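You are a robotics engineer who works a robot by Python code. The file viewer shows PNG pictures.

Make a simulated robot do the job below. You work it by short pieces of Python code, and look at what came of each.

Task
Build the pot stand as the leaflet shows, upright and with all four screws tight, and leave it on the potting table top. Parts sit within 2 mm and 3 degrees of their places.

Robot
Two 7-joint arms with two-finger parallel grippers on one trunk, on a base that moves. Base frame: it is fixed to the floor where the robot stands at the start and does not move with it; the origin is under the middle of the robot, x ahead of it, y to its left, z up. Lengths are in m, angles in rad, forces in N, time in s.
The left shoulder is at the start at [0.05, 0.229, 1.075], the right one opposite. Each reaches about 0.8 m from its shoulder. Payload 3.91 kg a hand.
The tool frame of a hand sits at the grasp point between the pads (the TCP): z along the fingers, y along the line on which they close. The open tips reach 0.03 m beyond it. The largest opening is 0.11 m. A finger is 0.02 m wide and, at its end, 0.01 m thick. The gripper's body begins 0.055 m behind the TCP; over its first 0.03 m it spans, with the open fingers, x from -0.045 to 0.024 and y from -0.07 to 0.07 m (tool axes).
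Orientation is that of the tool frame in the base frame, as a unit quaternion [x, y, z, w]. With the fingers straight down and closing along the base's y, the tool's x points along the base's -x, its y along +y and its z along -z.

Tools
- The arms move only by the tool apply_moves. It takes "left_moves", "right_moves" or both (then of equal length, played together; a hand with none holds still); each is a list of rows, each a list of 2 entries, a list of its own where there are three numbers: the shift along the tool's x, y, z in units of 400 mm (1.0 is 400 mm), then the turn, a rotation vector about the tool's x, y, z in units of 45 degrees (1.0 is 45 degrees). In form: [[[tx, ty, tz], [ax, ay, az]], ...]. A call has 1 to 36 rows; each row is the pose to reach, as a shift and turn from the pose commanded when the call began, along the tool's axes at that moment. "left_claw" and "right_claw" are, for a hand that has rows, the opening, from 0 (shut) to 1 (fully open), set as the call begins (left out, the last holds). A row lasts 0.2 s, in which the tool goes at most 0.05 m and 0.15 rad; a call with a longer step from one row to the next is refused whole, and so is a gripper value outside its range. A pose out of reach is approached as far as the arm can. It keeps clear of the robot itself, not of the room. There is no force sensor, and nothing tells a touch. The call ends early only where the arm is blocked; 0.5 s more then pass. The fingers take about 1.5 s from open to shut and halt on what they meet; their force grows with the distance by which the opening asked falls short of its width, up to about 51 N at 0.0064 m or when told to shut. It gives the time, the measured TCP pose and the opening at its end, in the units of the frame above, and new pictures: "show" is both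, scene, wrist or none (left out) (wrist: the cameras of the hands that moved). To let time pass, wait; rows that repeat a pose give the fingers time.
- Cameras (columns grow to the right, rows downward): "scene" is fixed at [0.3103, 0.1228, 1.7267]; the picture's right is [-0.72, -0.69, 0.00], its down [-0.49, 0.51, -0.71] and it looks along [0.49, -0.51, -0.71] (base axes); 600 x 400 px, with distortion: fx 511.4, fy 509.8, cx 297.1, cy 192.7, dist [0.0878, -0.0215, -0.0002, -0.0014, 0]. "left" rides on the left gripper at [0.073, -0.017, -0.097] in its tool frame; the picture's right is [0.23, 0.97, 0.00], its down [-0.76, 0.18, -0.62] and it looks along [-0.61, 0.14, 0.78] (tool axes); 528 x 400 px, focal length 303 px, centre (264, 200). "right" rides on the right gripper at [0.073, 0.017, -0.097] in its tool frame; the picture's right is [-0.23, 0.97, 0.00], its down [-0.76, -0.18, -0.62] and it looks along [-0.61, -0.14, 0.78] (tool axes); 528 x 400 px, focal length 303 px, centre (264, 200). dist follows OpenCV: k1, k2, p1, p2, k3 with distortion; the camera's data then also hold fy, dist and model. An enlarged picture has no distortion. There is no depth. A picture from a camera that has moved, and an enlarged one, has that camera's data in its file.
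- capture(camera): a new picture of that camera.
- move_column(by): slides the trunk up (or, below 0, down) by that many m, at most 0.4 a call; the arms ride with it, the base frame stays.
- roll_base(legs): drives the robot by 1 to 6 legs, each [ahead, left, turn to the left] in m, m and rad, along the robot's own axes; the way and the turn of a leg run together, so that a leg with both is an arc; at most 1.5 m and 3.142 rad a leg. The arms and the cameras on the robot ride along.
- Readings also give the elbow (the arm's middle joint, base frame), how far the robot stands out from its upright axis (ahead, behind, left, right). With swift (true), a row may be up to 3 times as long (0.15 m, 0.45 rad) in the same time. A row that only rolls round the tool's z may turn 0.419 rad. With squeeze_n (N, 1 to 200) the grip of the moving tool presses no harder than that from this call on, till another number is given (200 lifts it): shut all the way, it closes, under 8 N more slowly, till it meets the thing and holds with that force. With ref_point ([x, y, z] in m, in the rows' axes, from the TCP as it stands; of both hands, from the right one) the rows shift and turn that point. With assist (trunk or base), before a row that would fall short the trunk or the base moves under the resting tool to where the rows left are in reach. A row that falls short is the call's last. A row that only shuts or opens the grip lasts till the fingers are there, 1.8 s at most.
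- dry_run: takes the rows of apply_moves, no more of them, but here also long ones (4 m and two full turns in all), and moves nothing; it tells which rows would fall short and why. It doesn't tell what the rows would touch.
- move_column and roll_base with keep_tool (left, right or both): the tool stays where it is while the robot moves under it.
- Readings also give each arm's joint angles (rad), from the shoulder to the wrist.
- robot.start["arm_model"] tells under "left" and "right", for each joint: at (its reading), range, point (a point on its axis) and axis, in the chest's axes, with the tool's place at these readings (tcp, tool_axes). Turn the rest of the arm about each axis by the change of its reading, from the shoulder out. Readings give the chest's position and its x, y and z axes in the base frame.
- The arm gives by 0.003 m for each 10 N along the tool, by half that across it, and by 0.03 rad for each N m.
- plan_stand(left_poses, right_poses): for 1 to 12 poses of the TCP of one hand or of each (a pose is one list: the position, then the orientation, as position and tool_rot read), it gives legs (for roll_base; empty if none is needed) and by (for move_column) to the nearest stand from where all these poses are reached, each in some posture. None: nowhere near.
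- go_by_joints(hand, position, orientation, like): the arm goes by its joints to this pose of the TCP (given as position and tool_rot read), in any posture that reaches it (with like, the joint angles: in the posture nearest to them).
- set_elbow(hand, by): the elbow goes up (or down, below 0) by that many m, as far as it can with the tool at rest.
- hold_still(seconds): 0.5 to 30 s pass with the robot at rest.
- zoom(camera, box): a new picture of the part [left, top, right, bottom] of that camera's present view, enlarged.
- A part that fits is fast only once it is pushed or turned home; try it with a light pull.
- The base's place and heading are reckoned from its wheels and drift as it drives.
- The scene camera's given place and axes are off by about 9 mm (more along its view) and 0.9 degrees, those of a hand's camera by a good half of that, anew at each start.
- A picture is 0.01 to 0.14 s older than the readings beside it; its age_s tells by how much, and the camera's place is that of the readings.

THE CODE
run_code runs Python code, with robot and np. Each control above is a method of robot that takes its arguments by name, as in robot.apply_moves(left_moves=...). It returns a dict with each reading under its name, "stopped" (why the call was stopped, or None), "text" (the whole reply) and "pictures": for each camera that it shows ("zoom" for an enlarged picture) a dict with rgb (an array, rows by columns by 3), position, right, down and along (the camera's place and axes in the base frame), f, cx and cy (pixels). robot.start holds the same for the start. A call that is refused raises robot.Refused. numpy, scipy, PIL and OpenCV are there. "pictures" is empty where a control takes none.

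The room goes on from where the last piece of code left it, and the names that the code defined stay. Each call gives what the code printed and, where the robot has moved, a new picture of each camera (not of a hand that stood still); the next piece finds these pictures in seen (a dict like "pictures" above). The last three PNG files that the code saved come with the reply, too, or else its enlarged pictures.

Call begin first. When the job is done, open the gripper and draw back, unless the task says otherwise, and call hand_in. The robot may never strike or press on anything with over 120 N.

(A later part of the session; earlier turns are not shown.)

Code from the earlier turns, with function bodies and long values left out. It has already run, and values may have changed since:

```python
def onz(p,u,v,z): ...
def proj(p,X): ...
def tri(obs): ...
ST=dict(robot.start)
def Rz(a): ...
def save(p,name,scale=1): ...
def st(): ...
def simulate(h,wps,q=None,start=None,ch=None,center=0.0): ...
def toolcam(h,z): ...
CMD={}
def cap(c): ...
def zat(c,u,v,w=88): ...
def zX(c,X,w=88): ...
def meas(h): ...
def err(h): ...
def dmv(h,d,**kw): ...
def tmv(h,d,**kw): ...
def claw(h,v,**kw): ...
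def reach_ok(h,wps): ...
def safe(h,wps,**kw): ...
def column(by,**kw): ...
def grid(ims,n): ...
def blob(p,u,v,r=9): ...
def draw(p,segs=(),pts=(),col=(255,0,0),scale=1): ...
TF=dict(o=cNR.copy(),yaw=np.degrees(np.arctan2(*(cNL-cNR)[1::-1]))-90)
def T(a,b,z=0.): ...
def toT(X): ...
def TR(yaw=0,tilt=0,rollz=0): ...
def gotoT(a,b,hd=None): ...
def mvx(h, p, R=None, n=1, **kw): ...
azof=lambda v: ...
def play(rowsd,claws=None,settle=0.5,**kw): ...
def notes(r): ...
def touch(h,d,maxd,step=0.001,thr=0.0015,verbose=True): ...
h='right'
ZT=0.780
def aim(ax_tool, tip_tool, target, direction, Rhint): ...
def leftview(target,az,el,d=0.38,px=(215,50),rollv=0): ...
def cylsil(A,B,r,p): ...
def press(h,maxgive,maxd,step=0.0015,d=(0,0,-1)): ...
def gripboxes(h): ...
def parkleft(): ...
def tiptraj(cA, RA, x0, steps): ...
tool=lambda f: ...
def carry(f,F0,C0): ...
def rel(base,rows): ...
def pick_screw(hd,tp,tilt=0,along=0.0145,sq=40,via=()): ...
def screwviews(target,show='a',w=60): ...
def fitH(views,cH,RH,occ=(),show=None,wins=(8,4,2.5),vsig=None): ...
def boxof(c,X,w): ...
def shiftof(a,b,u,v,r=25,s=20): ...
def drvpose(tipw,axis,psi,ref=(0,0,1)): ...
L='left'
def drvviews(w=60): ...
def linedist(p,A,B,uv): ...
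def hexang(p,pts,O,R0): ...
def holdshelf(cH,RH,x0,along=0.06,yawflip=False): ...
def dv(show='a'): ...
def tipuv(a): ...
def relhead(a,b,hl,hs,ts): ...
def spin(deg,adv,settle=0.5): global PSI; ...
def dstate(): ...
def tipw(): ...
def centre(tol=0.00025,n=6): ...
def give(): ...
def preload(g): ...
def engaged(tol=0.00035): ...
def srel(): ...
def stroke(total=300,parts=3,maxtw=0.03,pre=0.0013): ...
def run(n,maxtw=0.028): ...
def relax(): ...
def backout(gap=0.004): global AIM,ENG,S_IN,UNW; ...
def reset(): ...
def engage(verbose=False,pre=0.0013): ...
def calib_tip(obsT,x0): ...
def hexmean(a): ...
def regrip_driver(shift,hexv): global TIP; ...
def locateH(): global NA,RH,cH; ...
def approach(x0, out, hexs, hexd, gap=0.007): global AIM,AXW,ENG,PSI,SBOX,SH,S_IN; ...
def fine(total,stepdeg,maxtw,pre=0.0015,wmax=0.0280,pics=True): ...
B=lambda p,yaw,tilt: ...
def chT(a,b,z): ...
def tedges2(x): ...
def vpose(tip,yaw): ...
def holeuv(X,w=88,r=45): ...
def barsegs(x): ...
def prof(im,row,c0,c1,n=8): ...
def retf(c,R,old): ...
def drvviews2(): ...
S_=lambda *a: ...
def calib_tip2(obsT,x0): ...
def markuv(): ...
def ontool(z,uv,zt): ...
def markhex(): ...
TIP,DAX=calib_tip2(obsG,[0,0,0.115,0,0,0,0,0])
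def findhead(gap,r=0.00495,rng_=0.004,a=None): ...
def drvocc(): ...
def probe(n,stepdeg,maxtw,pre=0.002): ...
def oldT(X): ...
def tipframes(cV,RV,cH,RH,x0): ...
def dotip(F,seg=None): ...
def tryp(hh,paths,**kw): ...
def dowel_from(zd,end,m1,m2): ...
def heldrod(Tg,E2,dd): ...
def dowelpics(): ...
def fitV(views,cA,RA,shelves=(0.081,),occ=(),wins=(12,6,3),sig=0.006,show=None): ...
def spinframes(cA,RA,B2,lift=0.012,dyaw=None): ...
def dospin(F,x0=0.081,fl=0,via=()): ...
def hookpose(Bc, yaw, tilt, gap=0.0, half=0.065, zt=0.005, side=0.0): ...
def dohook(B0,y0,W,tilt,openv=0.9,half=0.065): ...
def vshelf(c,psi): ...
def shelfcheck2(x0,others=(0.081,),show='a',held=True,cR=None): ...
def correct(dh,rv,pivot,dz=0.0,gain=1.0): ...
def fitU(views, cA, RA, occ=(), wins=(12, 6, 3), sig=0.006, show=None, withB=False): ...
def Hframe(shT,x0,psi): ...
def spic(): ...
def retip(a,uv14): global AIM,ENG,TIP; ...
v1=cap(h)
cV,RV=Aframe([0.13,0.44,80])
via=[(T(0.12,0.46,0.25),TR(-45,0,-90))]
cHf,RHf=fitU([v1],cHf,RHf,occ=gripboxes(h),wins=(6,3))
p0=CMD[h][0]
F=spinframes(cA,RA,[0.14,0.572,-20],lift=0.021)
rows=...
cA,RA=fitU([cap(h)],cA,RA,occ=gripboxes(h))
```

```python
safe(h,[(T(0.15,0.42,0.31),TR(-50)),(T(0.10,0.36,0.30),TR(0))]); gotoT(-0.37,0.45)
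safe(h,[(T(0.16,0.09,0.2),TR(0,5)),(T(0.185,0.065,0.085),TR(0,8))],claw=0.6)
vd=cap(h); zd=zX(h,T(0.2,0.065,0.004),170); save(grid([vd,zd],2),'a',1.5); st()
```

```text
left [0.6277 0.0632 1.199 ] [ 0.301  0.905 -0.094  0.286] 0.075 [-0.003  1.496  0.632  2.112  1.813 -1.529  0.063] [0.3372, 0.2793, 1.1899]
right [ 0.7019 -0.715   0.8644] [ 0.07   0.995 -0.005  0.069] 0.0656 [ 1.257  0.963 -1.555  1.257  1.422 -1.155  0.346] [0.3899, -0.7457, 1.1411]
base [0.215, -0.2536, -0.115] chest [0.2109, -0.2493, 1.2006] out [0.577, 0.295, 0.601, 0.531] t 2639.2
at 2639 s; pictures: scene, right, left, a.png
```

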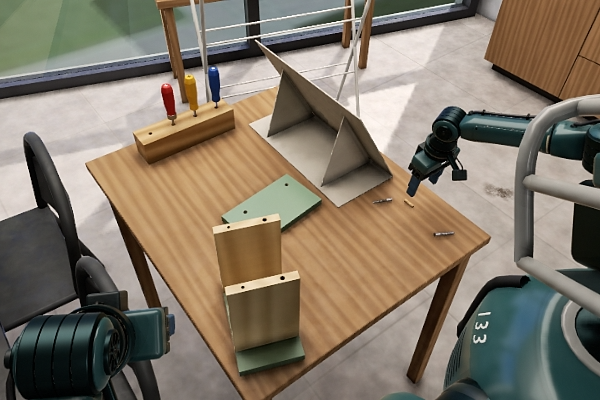

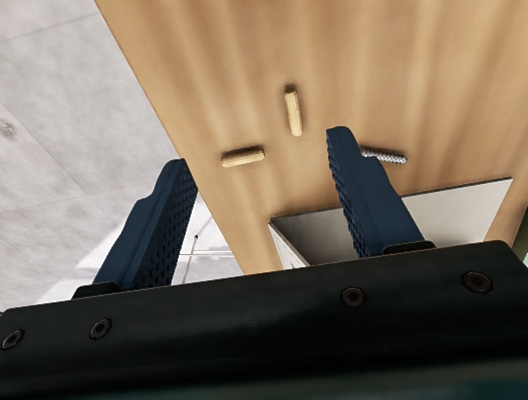

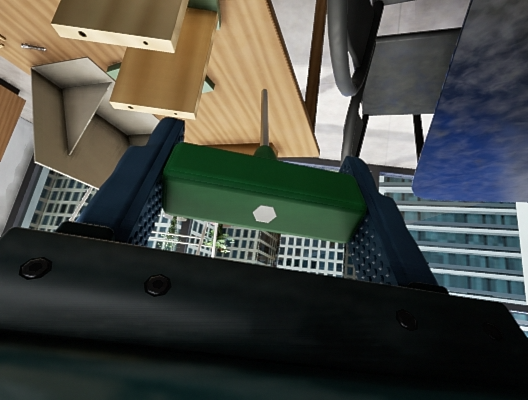

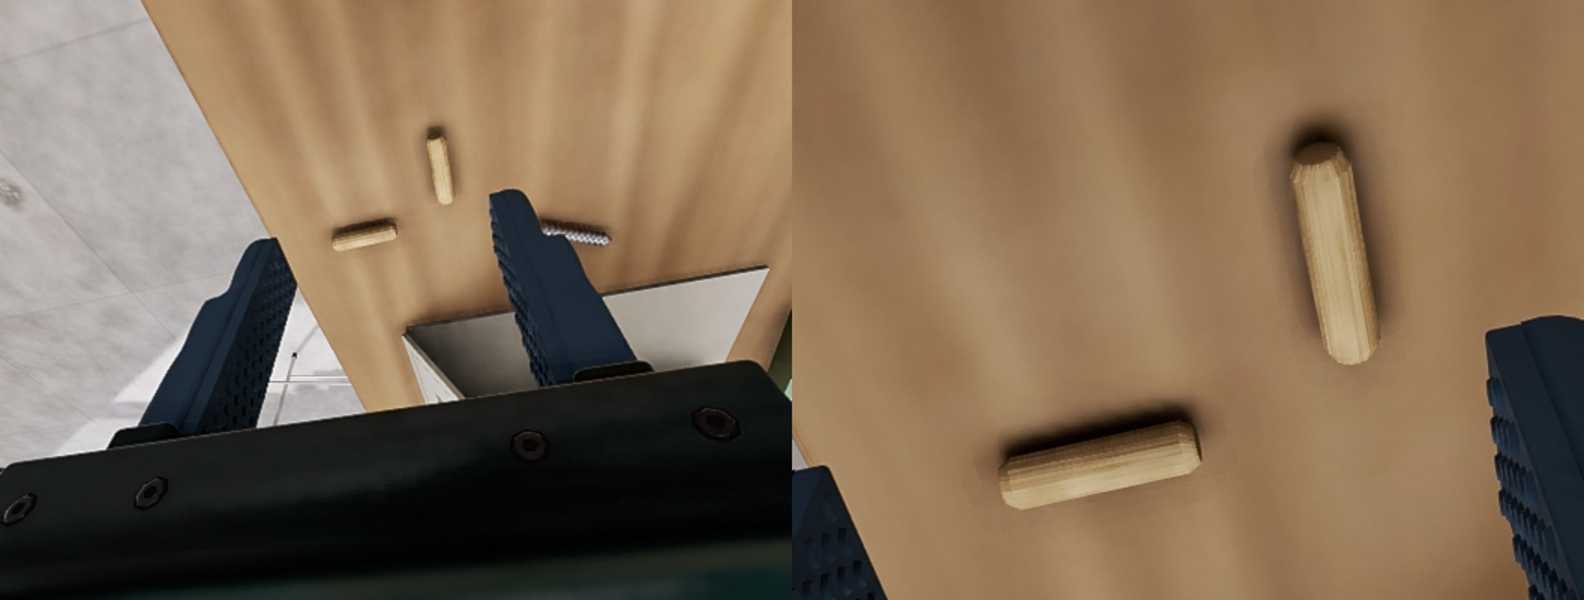

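```python
print('leaflet corner',toT(onz(vd,405/1.5,327/1.5,ZT)))
E1,dd=dowel_from(zd,(526/1.5,154/1.5),(530/1.5,185/1.5),(558/1.5,335/1.5))
D3a=onz(zd,209/1.5,485/1.5,ZT+0.004); D3b=onz(zd,408/1.5,445/1.5,ZT+0.004); print(toT(E1),azof(dd)-TF['yaw'],toT(D3a),toT(D3b),np.linalg.norm(D3a-D3b))
D3T=(toT(D3a),toT(D3b))
dax,dhd=pick_screw(E1,E1+dd*0.03,along=0.0075); print(dax,dhd)
dax=np.array([-1.,0,0]); dtip=dhd+dax*0.03
z=zat(h,258,165,110); tc=toolcam(h,z); save(draw(tc,cylsil(dhd,dtip,0.004,tc),[dhd,dtip],scale=2),'a')
```

```text
leaflet corner [0.2949 0.0507 0.    ]
[0.1836 0.0852 0.004 ] 0.9410216831394997 [0.2241 0.031  0.004 ] [0.2238 0.0614 0.004 ] 0.030445361509950038
touch [0.1, -0.5, -0.3, 0.6, 1.5] at [ 0.7103 -0.6966  0.81  ]
tip z 0.7799 xy err [-0.1482 -1.3336]
width 0.0062 0.0062
[-1.      0.     -0.0001] [0.0077 0.     0.0259]
at 2653 s; pictures: scene, right, a.png
```

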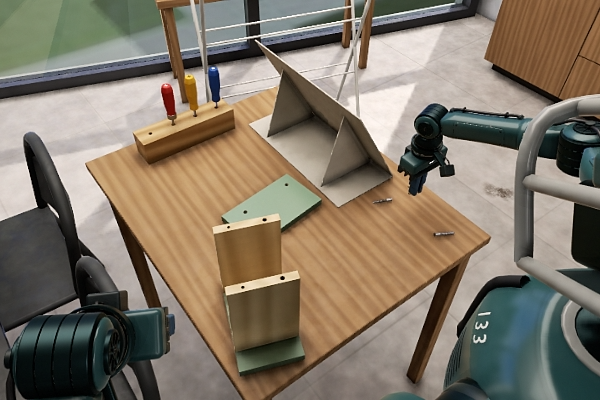

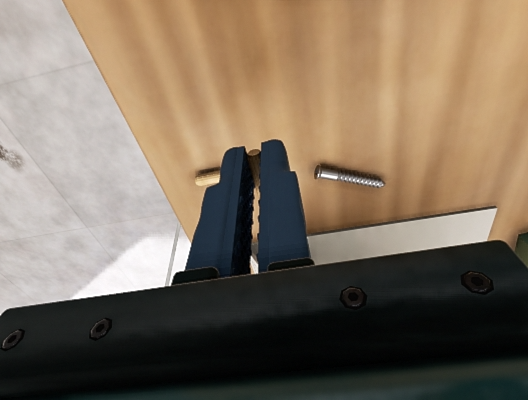

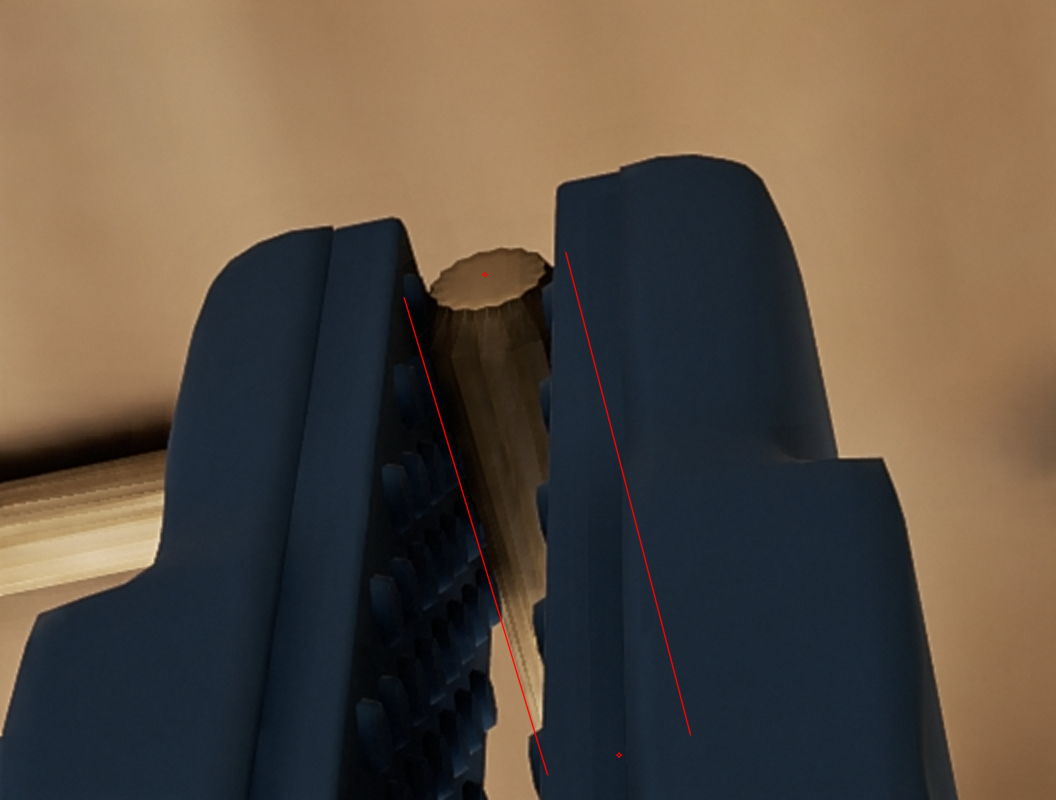

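```python
tryp(h,[[(T(0.12,0.12,0.2),TR(10,25,s*50)),(T(0.10,0.2,0.28),TR(40,60,s*120)),(T(0.12,0.28,0.30),TR(60,85,180))] for s in(1,-1)])
gotoT(-0.42,0.58)
HL=lambda x0,y0=-0.035,z=0.2:cA+RA@[x0,y0,z]
p,R=leftview(HL(0.03,-0.02),-68,22,0.44); w2=[(p+[0,0,0.05],R),(p,R)]; print(toT(p),toT(p+R@TIP),reach_ok(L,w2)); safe(L,w2)
vs=[cap(L),zX(L,HL(0.01,0,0.17),230)]; cA,RA=fitU(vs,cA,RA,occ=drvocc()+gripboxes(h))
def holemeas(cam,X,w=50,r=50):
    z=zX(cam,X,w); u=blob(z,*proj(z,X),r); return z,u[:2],onz(z,u[0],u[1],X[2])
zs=[]
for x0 in(0.081,-0.059):
    z=zX(L,HL(x0),50); zs.append(draw(z,pts=[HL(x0)]))
save(grid(zs,2),'a',1.5); st()
```

```text
path 0
[0.0718 0.8198 0.3895] [0.1202 0.7387 0.3223] (True, 'every row is in reach')
fitU n 345 med 0.38 inl 0.96 moved [ 0.6 -0.2  0. ] -0.11 dz -1.1 at [0.1406 0.5752 0.018 ]
left [0.6995 0.0487 1.1698] [ 0.567  0.679 -0.216  0.412] 0.075 [-0.768  2.016  0.81   1.824  2.543 -0.695 -1.061] [0.3903, 0.3654, 1.3002]
right [ 0.6275 -0.3555  1.0802] [ 0.662  0.323  0.608 -0.296] 0.0062 [ 0.745  1.251 -0.967  1.981  2.834 -0.356  1.553] [0.246, -0.6433, 1.1253]
base [0.1721, -0.1152, -0.119] chest [0.1727, -0.1145, 1.2018] out [0.559, 0.295, 0.573, 0.587] t 2664.1
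at 2664 s; pictures: scene, right, left, a.png
```

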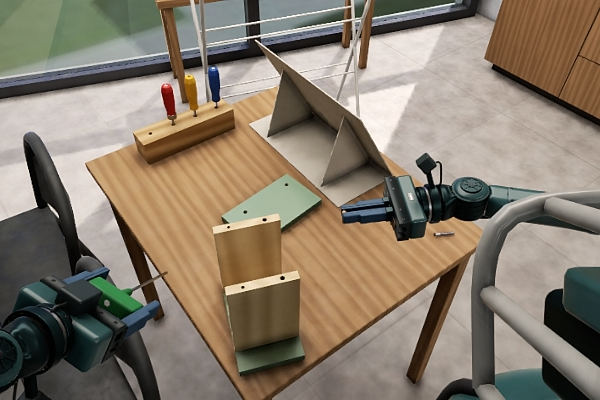

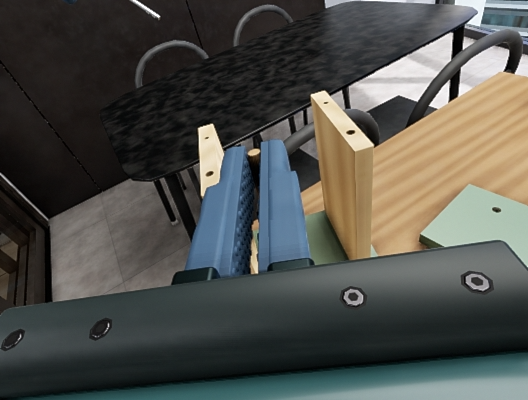

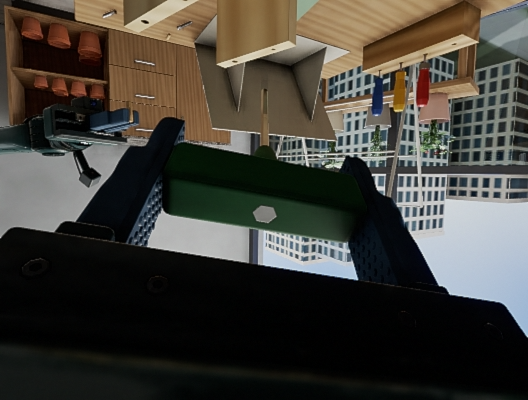

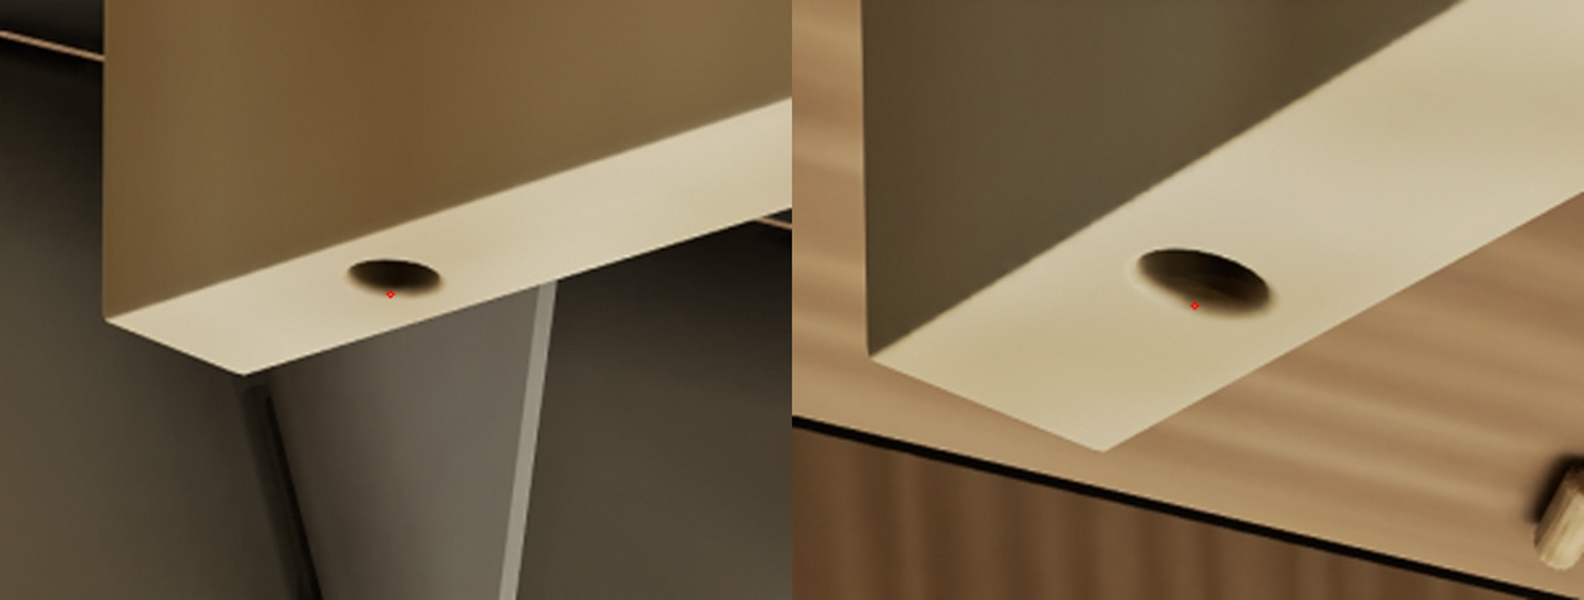

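```python
zl1=zX(L,HL(0.081),50); zl2=zX(L,HL(-0.059),50); zr1=zX(h,HL(0.081),50); zr2=zX(h,HL(-0.059),50)
save(grid([zl1,zl2,zr1,zr2],2),'a',1.5)
```

```text
at 2664 s; pictures: a.png
```

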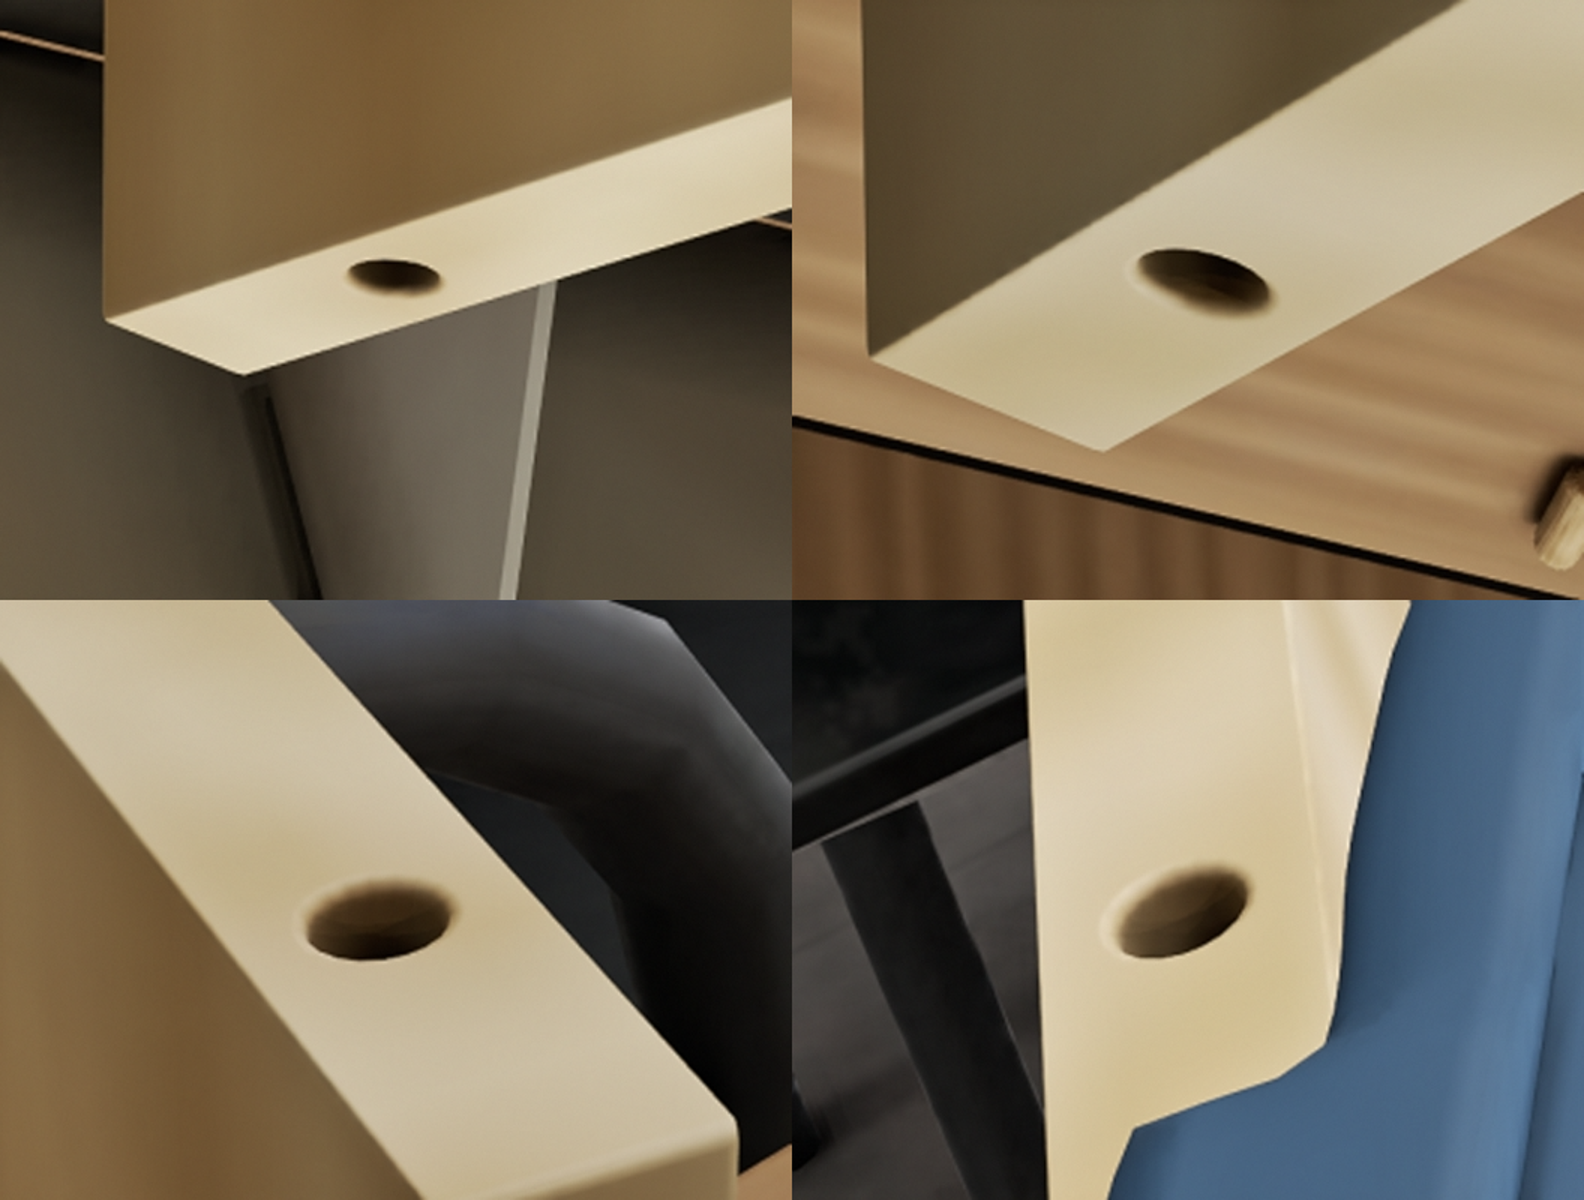

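```python
H1,e1=tri([(zl1,394/1.5,279/1.5),(zr1,377/1.5,317/1.5)]); H2,e2=tri([(zl2,410/1.5,285/1.5),(zr2,388/1.5,310/1.5)])
print(RA.T@(H1-HL(0.081))*1000,RA.T@(H2-HL(-0.059))*1000,e1,e2,np.linalg.norm(H1-H2))
HOLE=H1.copy()
pD,RD=aim(dax,dtip,HOLE+[0,0,0.002],[0,0,-1],TR(60,90,180))
w=[(pD+[0,0,0.04],RD),(pD-[0,0,0.012],RD)]; print(reach_ok(h,w),simulate(h,w))
safe(h,w[:1]); mvx(h,pD+[0,0,0.01],RD,step=0.015); mvx(h,pD,RD,step=0.005); print(meas(h)[0]-pD)
a,b=dowelpics()
```

```text
[-0.4832  0.8001 -1.1698] [-0.1934  0.9285 -1.1076] [0.00021125876130100108, 0.00021125876130080633] [0.00023662252008573435, 0.00023662252008562674] 0.13971026186643803
(True, 'every row is in reach') (array([ 0.8413,  0.6581, -1.002 ,  1.3366,  2.7095, -0.4932,  1.4304]), np.float64(6.55071957638788e-08), np.float64(0.10599278789711164))
[ 0.0014 -0.0002  0.001 ]
at 2671 s; pictures: scene, right, a.png
```

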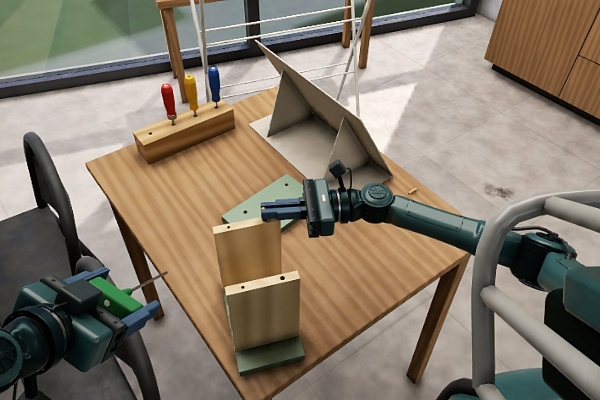

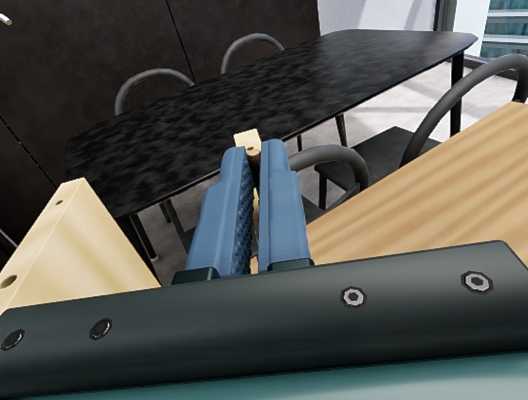

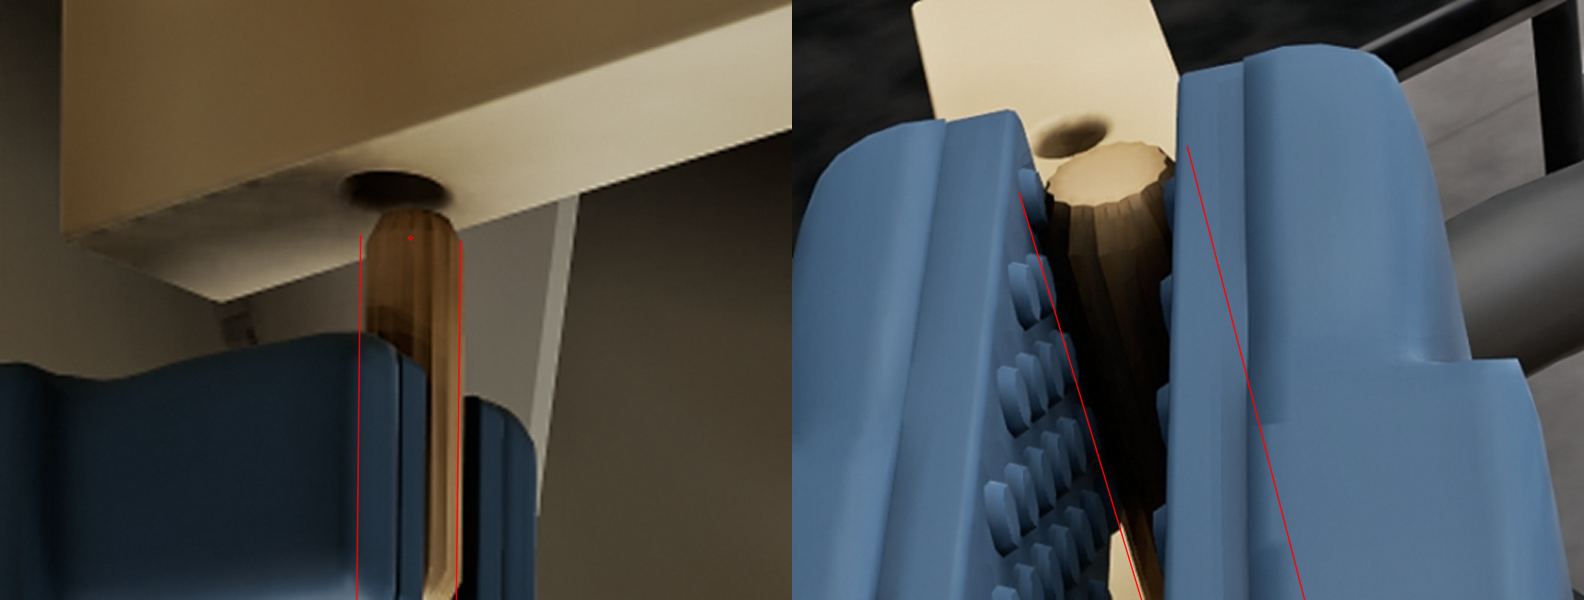

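```python
def servo(hh,p,tol=0.0004,n=6,xyonly=False):
    for i in range(n):
        e=np.array(p)-meas(hh)[0]
        if xyonly: e[2]=0
        if np.linalg.norm(e)<tol: break
        dmv(hh,e*0.7)
    return np.round((meas(hh)[0]-p)*1000,1)
pD2=pD-0.0002*a['right']*[1,1,0]; print(servo(h,pD2))
log=press(h,0.003,0.010,step=0.001); print(err(h),ST['right_grip_width']); pm,Rm=meas(h); print('depth',HOLE-(pm+Rm@dtip))
a,b=dowelpics()
```

```text
[-0.3  0.1 -0.1]
travel,give [(0.2, 0.8), (1.7, 0.3), (2.9, 0.1), (3.6, 0.4), (4.2, 0.8), (4.2, 1.8), (5.5, 1.5), (5.8, 2.2), (5.6, 3.4)]
(array([ 0.7457, -1.7178,  2.9116]), array([ 5.9454, -6.4169, -4.2994])) 0.0062
depth [-0.0003  0.0016  0.0035]
at 2685 s; pictures: scene, right, a.png
```

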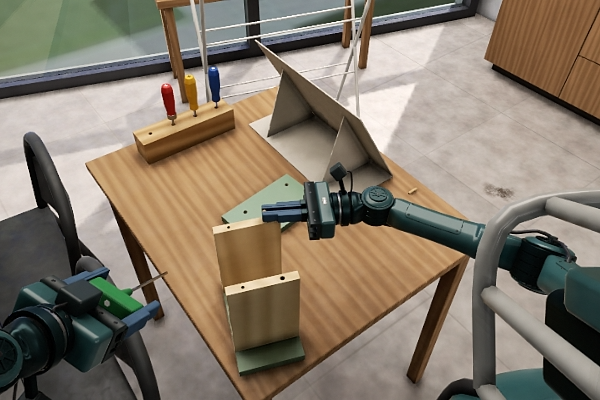

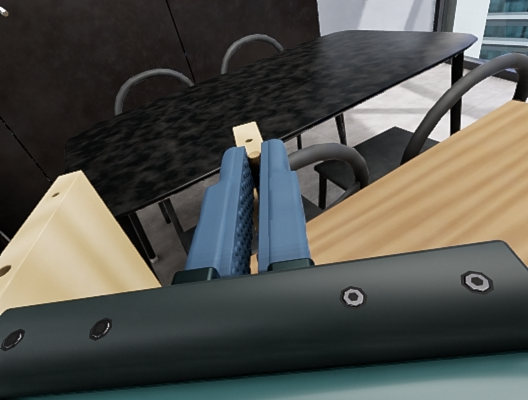

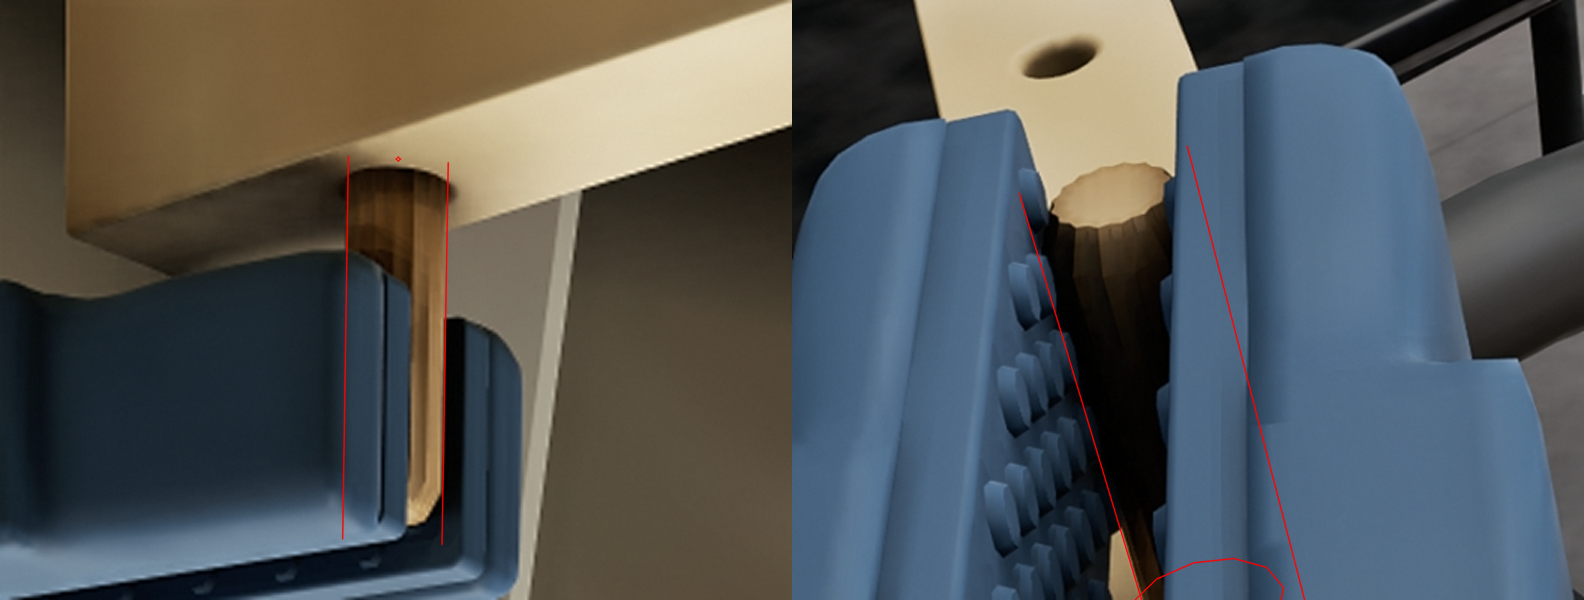

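```python
dmv(h,[0,0,0.0025]); claw(h,0.10); claw(h,0.22); tmv(h,[0,0,-0.05],step=0.01); dmv(h,[0,0,0.03])
a=zX(L,HOLE+[0,0,0.012],44); b=zX(h,HOLE+[0,0,0.012],80)
top=HOLE+[0,0,0.0265]
save(grid([draw(u,cylsil(HOLE,top,0.004,u),[top,HOLE],scale=1.5) for u in(a,b)],2),'a')
Rv=TR(-20,0,0); pv=top+[0,0,0.03]
paths=[[(T(0.14,0.42,0.33),TR(45,55,s*130)),(T(0.16,0.45,0.34),TR(15,25,s*60)),(pv+[0,0,0.05],Rv),(pv-[0,0,0.04],Rv)] for s in(1,-1)]
for w in paths: print(reach_ok(h,w),simulate(h,w))
```

```text
(True, 'every row is in reach') (array([ 1.5805,  0.0506, -1.5908,  0.6049,  1.5923, -1.5676,  0.9289]), np.float64(1.802965950053275e-07), np.float64(0.29287871973903234))
(False, 'right hand would fall short: row 1, 2, 3 (row 1: joint 3, 5, 7 at its end (1 is at the shoulder); short by 0.008 m and 0.105 rad; another posture of the arm reaches the last pose; with assist the robot looks for a place from which the rows are in reach)') (array([ 1.4977, -0.4014,  1.3615,  0.7645,  1.7329,  1.6454,  3.002 ]), np.float64(0.6157113710969829), np.float64(0.0))
at 2691 s; pictures: scene, right, a.png
```

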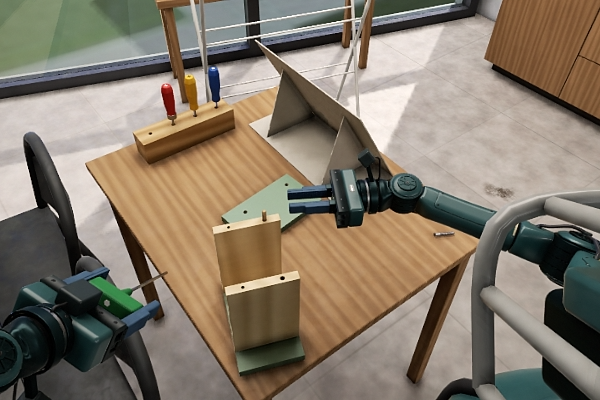

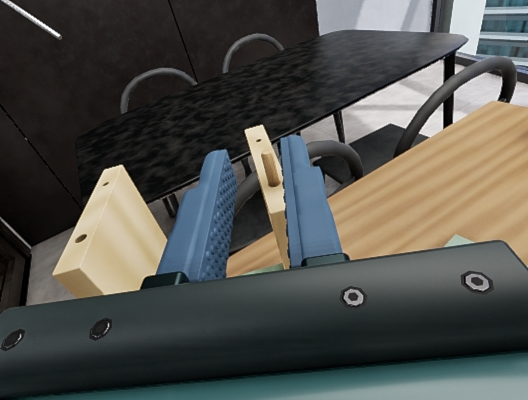

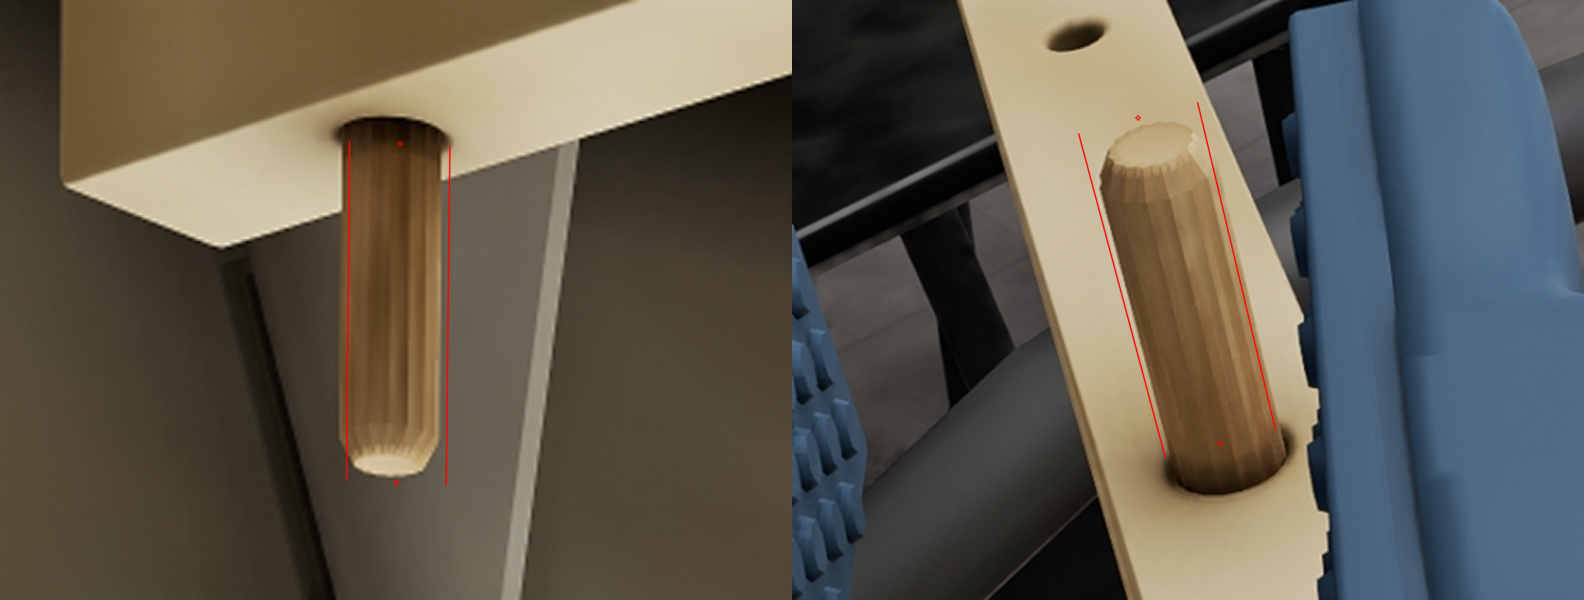

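```python
safe(h,paths[0][:2],claw=0,squeeze_n=200); gotoT(-0.36,0.60)
mvx(h,pv+[0,0,0.04],Rv); z=zX(h,top,88); a=zX(L,top,50)
save(grid([draw(u,pts=[top,HOLE],scale=1.5) for u in(z,a)],2),'a'); st()
```

```text
left [0.764  0.0561 1.1703] [ 0.568  0.679 -0.216  0.412] 0.075 [-0.759  2.019  0.813  1.819  2.543 -0.703 -1.054] [0.4581, 0.3727, 1.2934]
right [ 0.7845 -0.2721  1.0927] [ 0.244  0.97   0.    -0.001] 0.0001 [ 1.707  0.318 -1.515  1.148  1.651 -1.714  1.215] [0.5486, -0.4527, 1.2414]
base [0.239, -0.1078, -0.115] chest [0.2403, -0.1071, 1.1977] out [0.609, 0.295, 0.573, 0.371] t 2699.9
at 2700 s; pictures: scene, right, left, a.png
```

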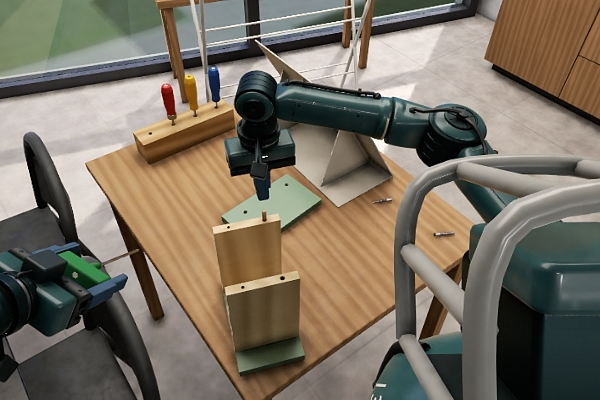

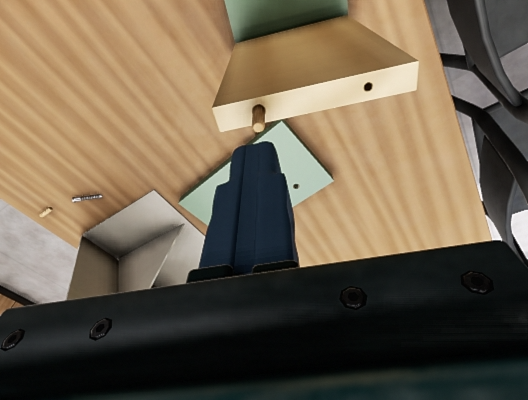

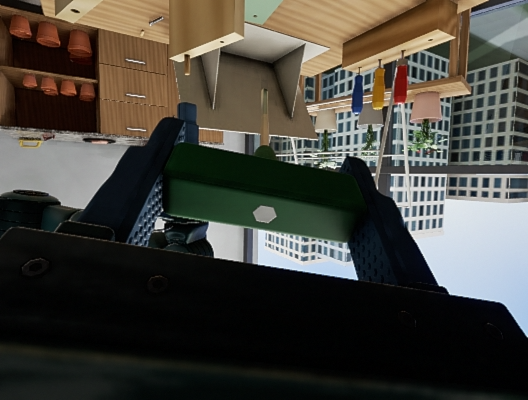

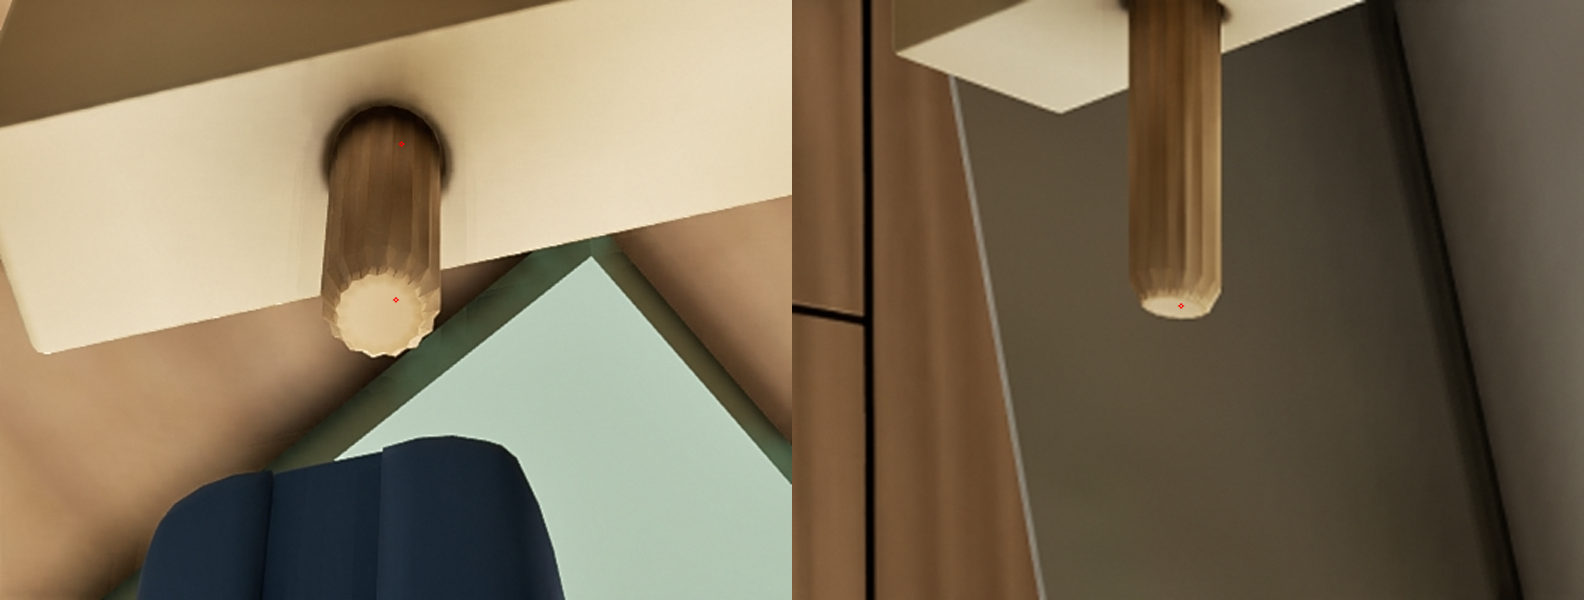

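```python
top,e=tri([(z,379/1.5,315/1.5),(a,384/1.5,307/1.5)]); print(top-HOLE,e); pv=top+[0,0,0.03]
mvx(h,pv+[0,0,0.003],Rv,step=0.015); print(meas(h)[0]-pv)
log=press(h,0.014,0.03,step=0.002); zt=meas(h)[0][2]-0.03; print('fingertip above shelf',zt-HOLE[2],err(h))
log=press(h,0.009,0.016,step=0.0015); zt=meas(h)[0][2]-0.03; print('fingertip above shelf',zt-HOLE[2],err(h))
dmv(h,[0,0,0.06],step=0.01); a=zX(L,HOLE+[0,0,0.006],44); z=zX(h,HOLE+[0,0,0.006],88)
save(grid([draw(u,cylsil(HOLE,HOLE+[0,0,0.012],0.004,u),[HOLE+[0,0,0.012],HOLE],scale=1.5) for u in(a,z)],2),'a')
```

```text
[ 0.     -0.0016  0.0263] [0.0001747687139855683, 0.00017476871398566413]
[-0.     -0.0007  0.0035]
travel,give [(2.2, -0.2), (3.6, 0.4), (3.7, 2.3), (3.6, 4.4), (4.9, 5.1), (5.8, 6.2), (6.3, 7.7), (7.7, 8.3), (7.7, 10.3), (8.6, 11.4), (9.3, 12.7), (10.1, 13.9), (11.8, 14.2)]
fingertip above shelf 0.01792163228106003 (array([-0.2296,  0.2467, 13.2335]), array([ 4.2019, -9.0502, -1.4728]))
travel,give [(0.7, 0.8), (1.3, 1.7), (1.5, 3.0), (2.3, 3.7), (2.9, 4.6), (3.7, 5.3), (3.7, 6.8), (4.9, 7.1), (5.2, 8.3), (5.4, 9.6)]
fingertip above shelf 0.012543454202947668 (array([ 1.3307,  0.4319, 22.8553]), array([  6.0284, -20.5182,  -3.4733]))
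at 2726 s; pictures: scene, right, a.png
```

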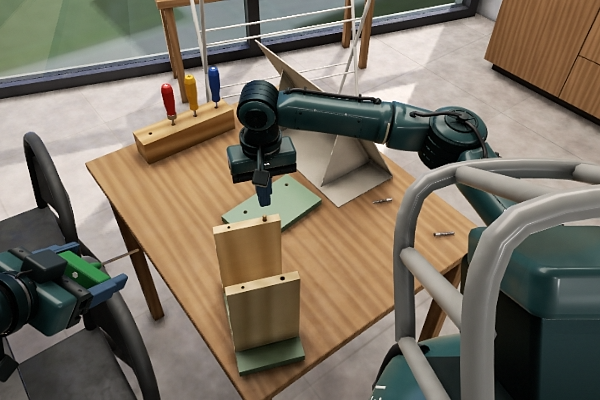

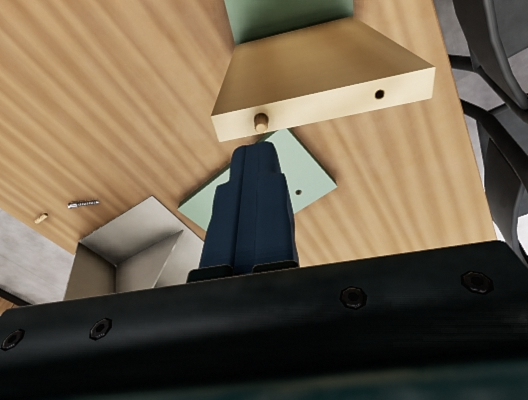

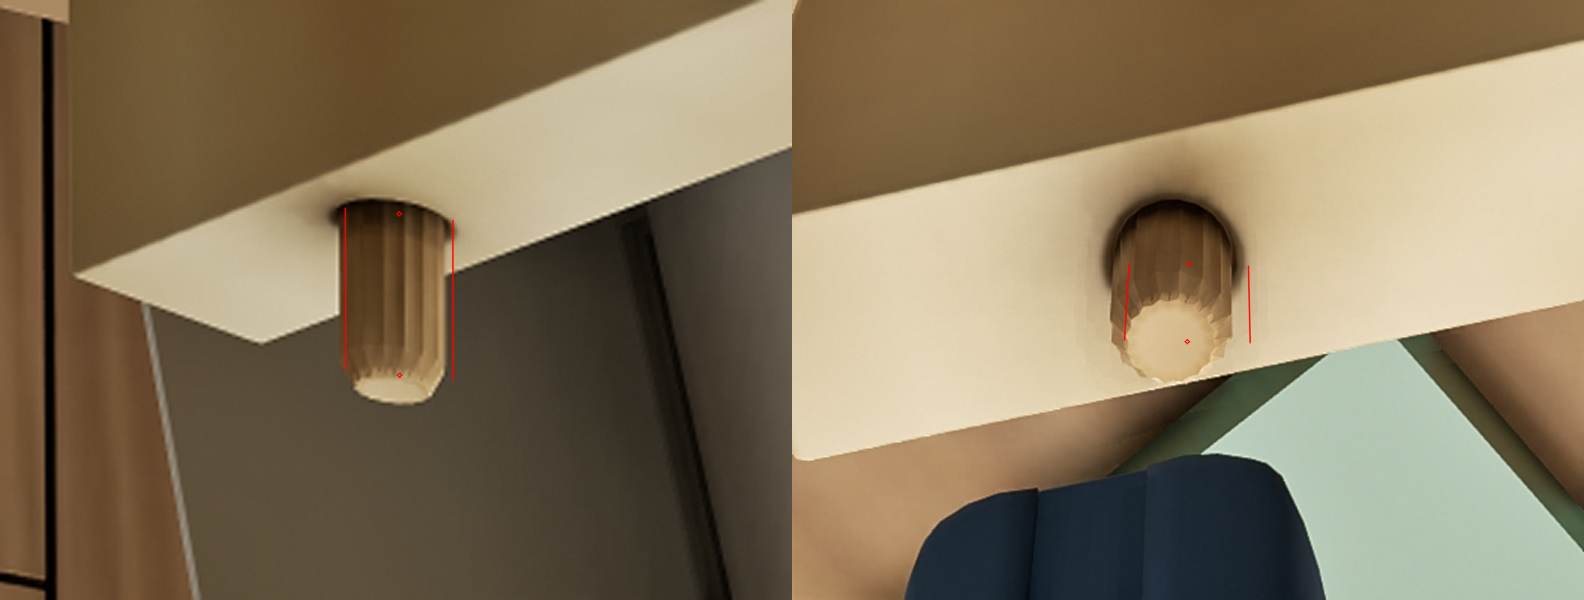

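```python
pv2=pv.copy(); pv2[2]=HOLE[2]+0.0125+0.03
mvx(h,pv2+[0,0,0.002],Rv,step=0.015)
dmv(h,[0,0,-0.019],step=0.002); print(err(h))
log=press(h,0.0085,0.009,step=0.0015); zt=meas(h)[0][2]-0.03; print('fingertip above shelf',zt-HOLE[2],err(h))
dmv(h,[0,0,0.07],step=0.01); a=zX(L,HOLE+[0,0,0.006],44)
save(draw(a,cylsil(HOLE,HOLE+[0,0,0.012],0.004,a),[HOLE+[0,0,0.012],HOLE],scale=1.5),'a')
```

```text
(array([-0.2648, -0.1807, 16.1665]), array([  1.4427, -10.6906,  -1.5867]))
travel,give [(0.2, 1.3), (0.5, 2.5), (0.2, 4.3), (0.1, 5.9), (1.0, 6.5), (1.2, 7.8)]
fingertip above shelf 0.011272021009902877 (array([-1.5804, -0.3502, 23.9559]), array([  0.1058, -18.7274,  -3.155 ]))
at 2739 s; pictures: scene, right, a.png
```

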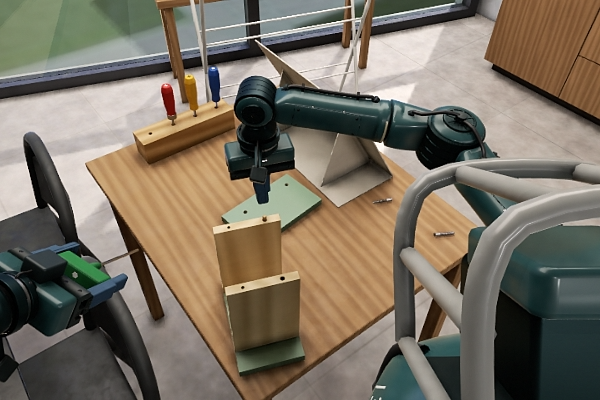

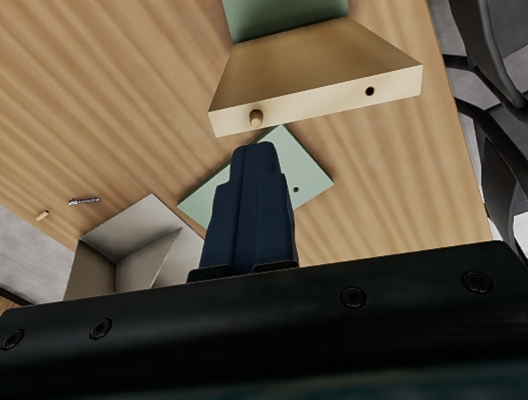

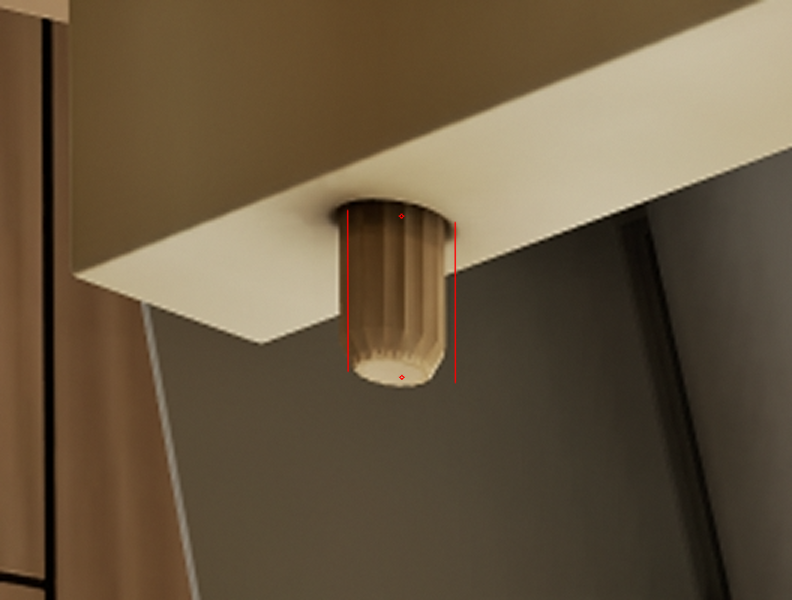

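```python
LV=CMD[L]; dmv(L,Rz(TF['yaw'])@[0,0.05,0.04])
safe(h,[(T(0.12,0.36,0.33),TR(0))]); gotoT(-0.37,0.45)
safe(h,[(T(0.14,0.08,0.2),TR(45)),(T(0.19,0.046,0.085),TR(90,0))],claw=0.4)
vd=cap(h); zd=zX(h,T(0.224,0.046,0.004),110); save(grid([vd,zd],2),'a',1.5); st()
```

```text
left [ 0.7401 -0.0434  1.2077] [ 0.567  0.679 -0.215  0.413] 0.075 [-0.691  1.965  0.843  1.684  2.573 -0.916 -1.093] [0.4112, 0.2304, 1.2899]
right [ 0.7039 -0.7348  0.8644] [-0.654  0.757  0.     0.001] 0.0443 [ 1.307  0.853 -1.588  1.028  1.534 -1.293 -1.361] [0.4151, -0.7335, 1.1386]
base [0.2062, -0.262, -0.115] chest [0.2084, -0.2572, 1.1953] out [0.605, 0.295, 0.576, 0.517] t 2749.3
at 2749 s; pictures: scene, right, left, a.png
```

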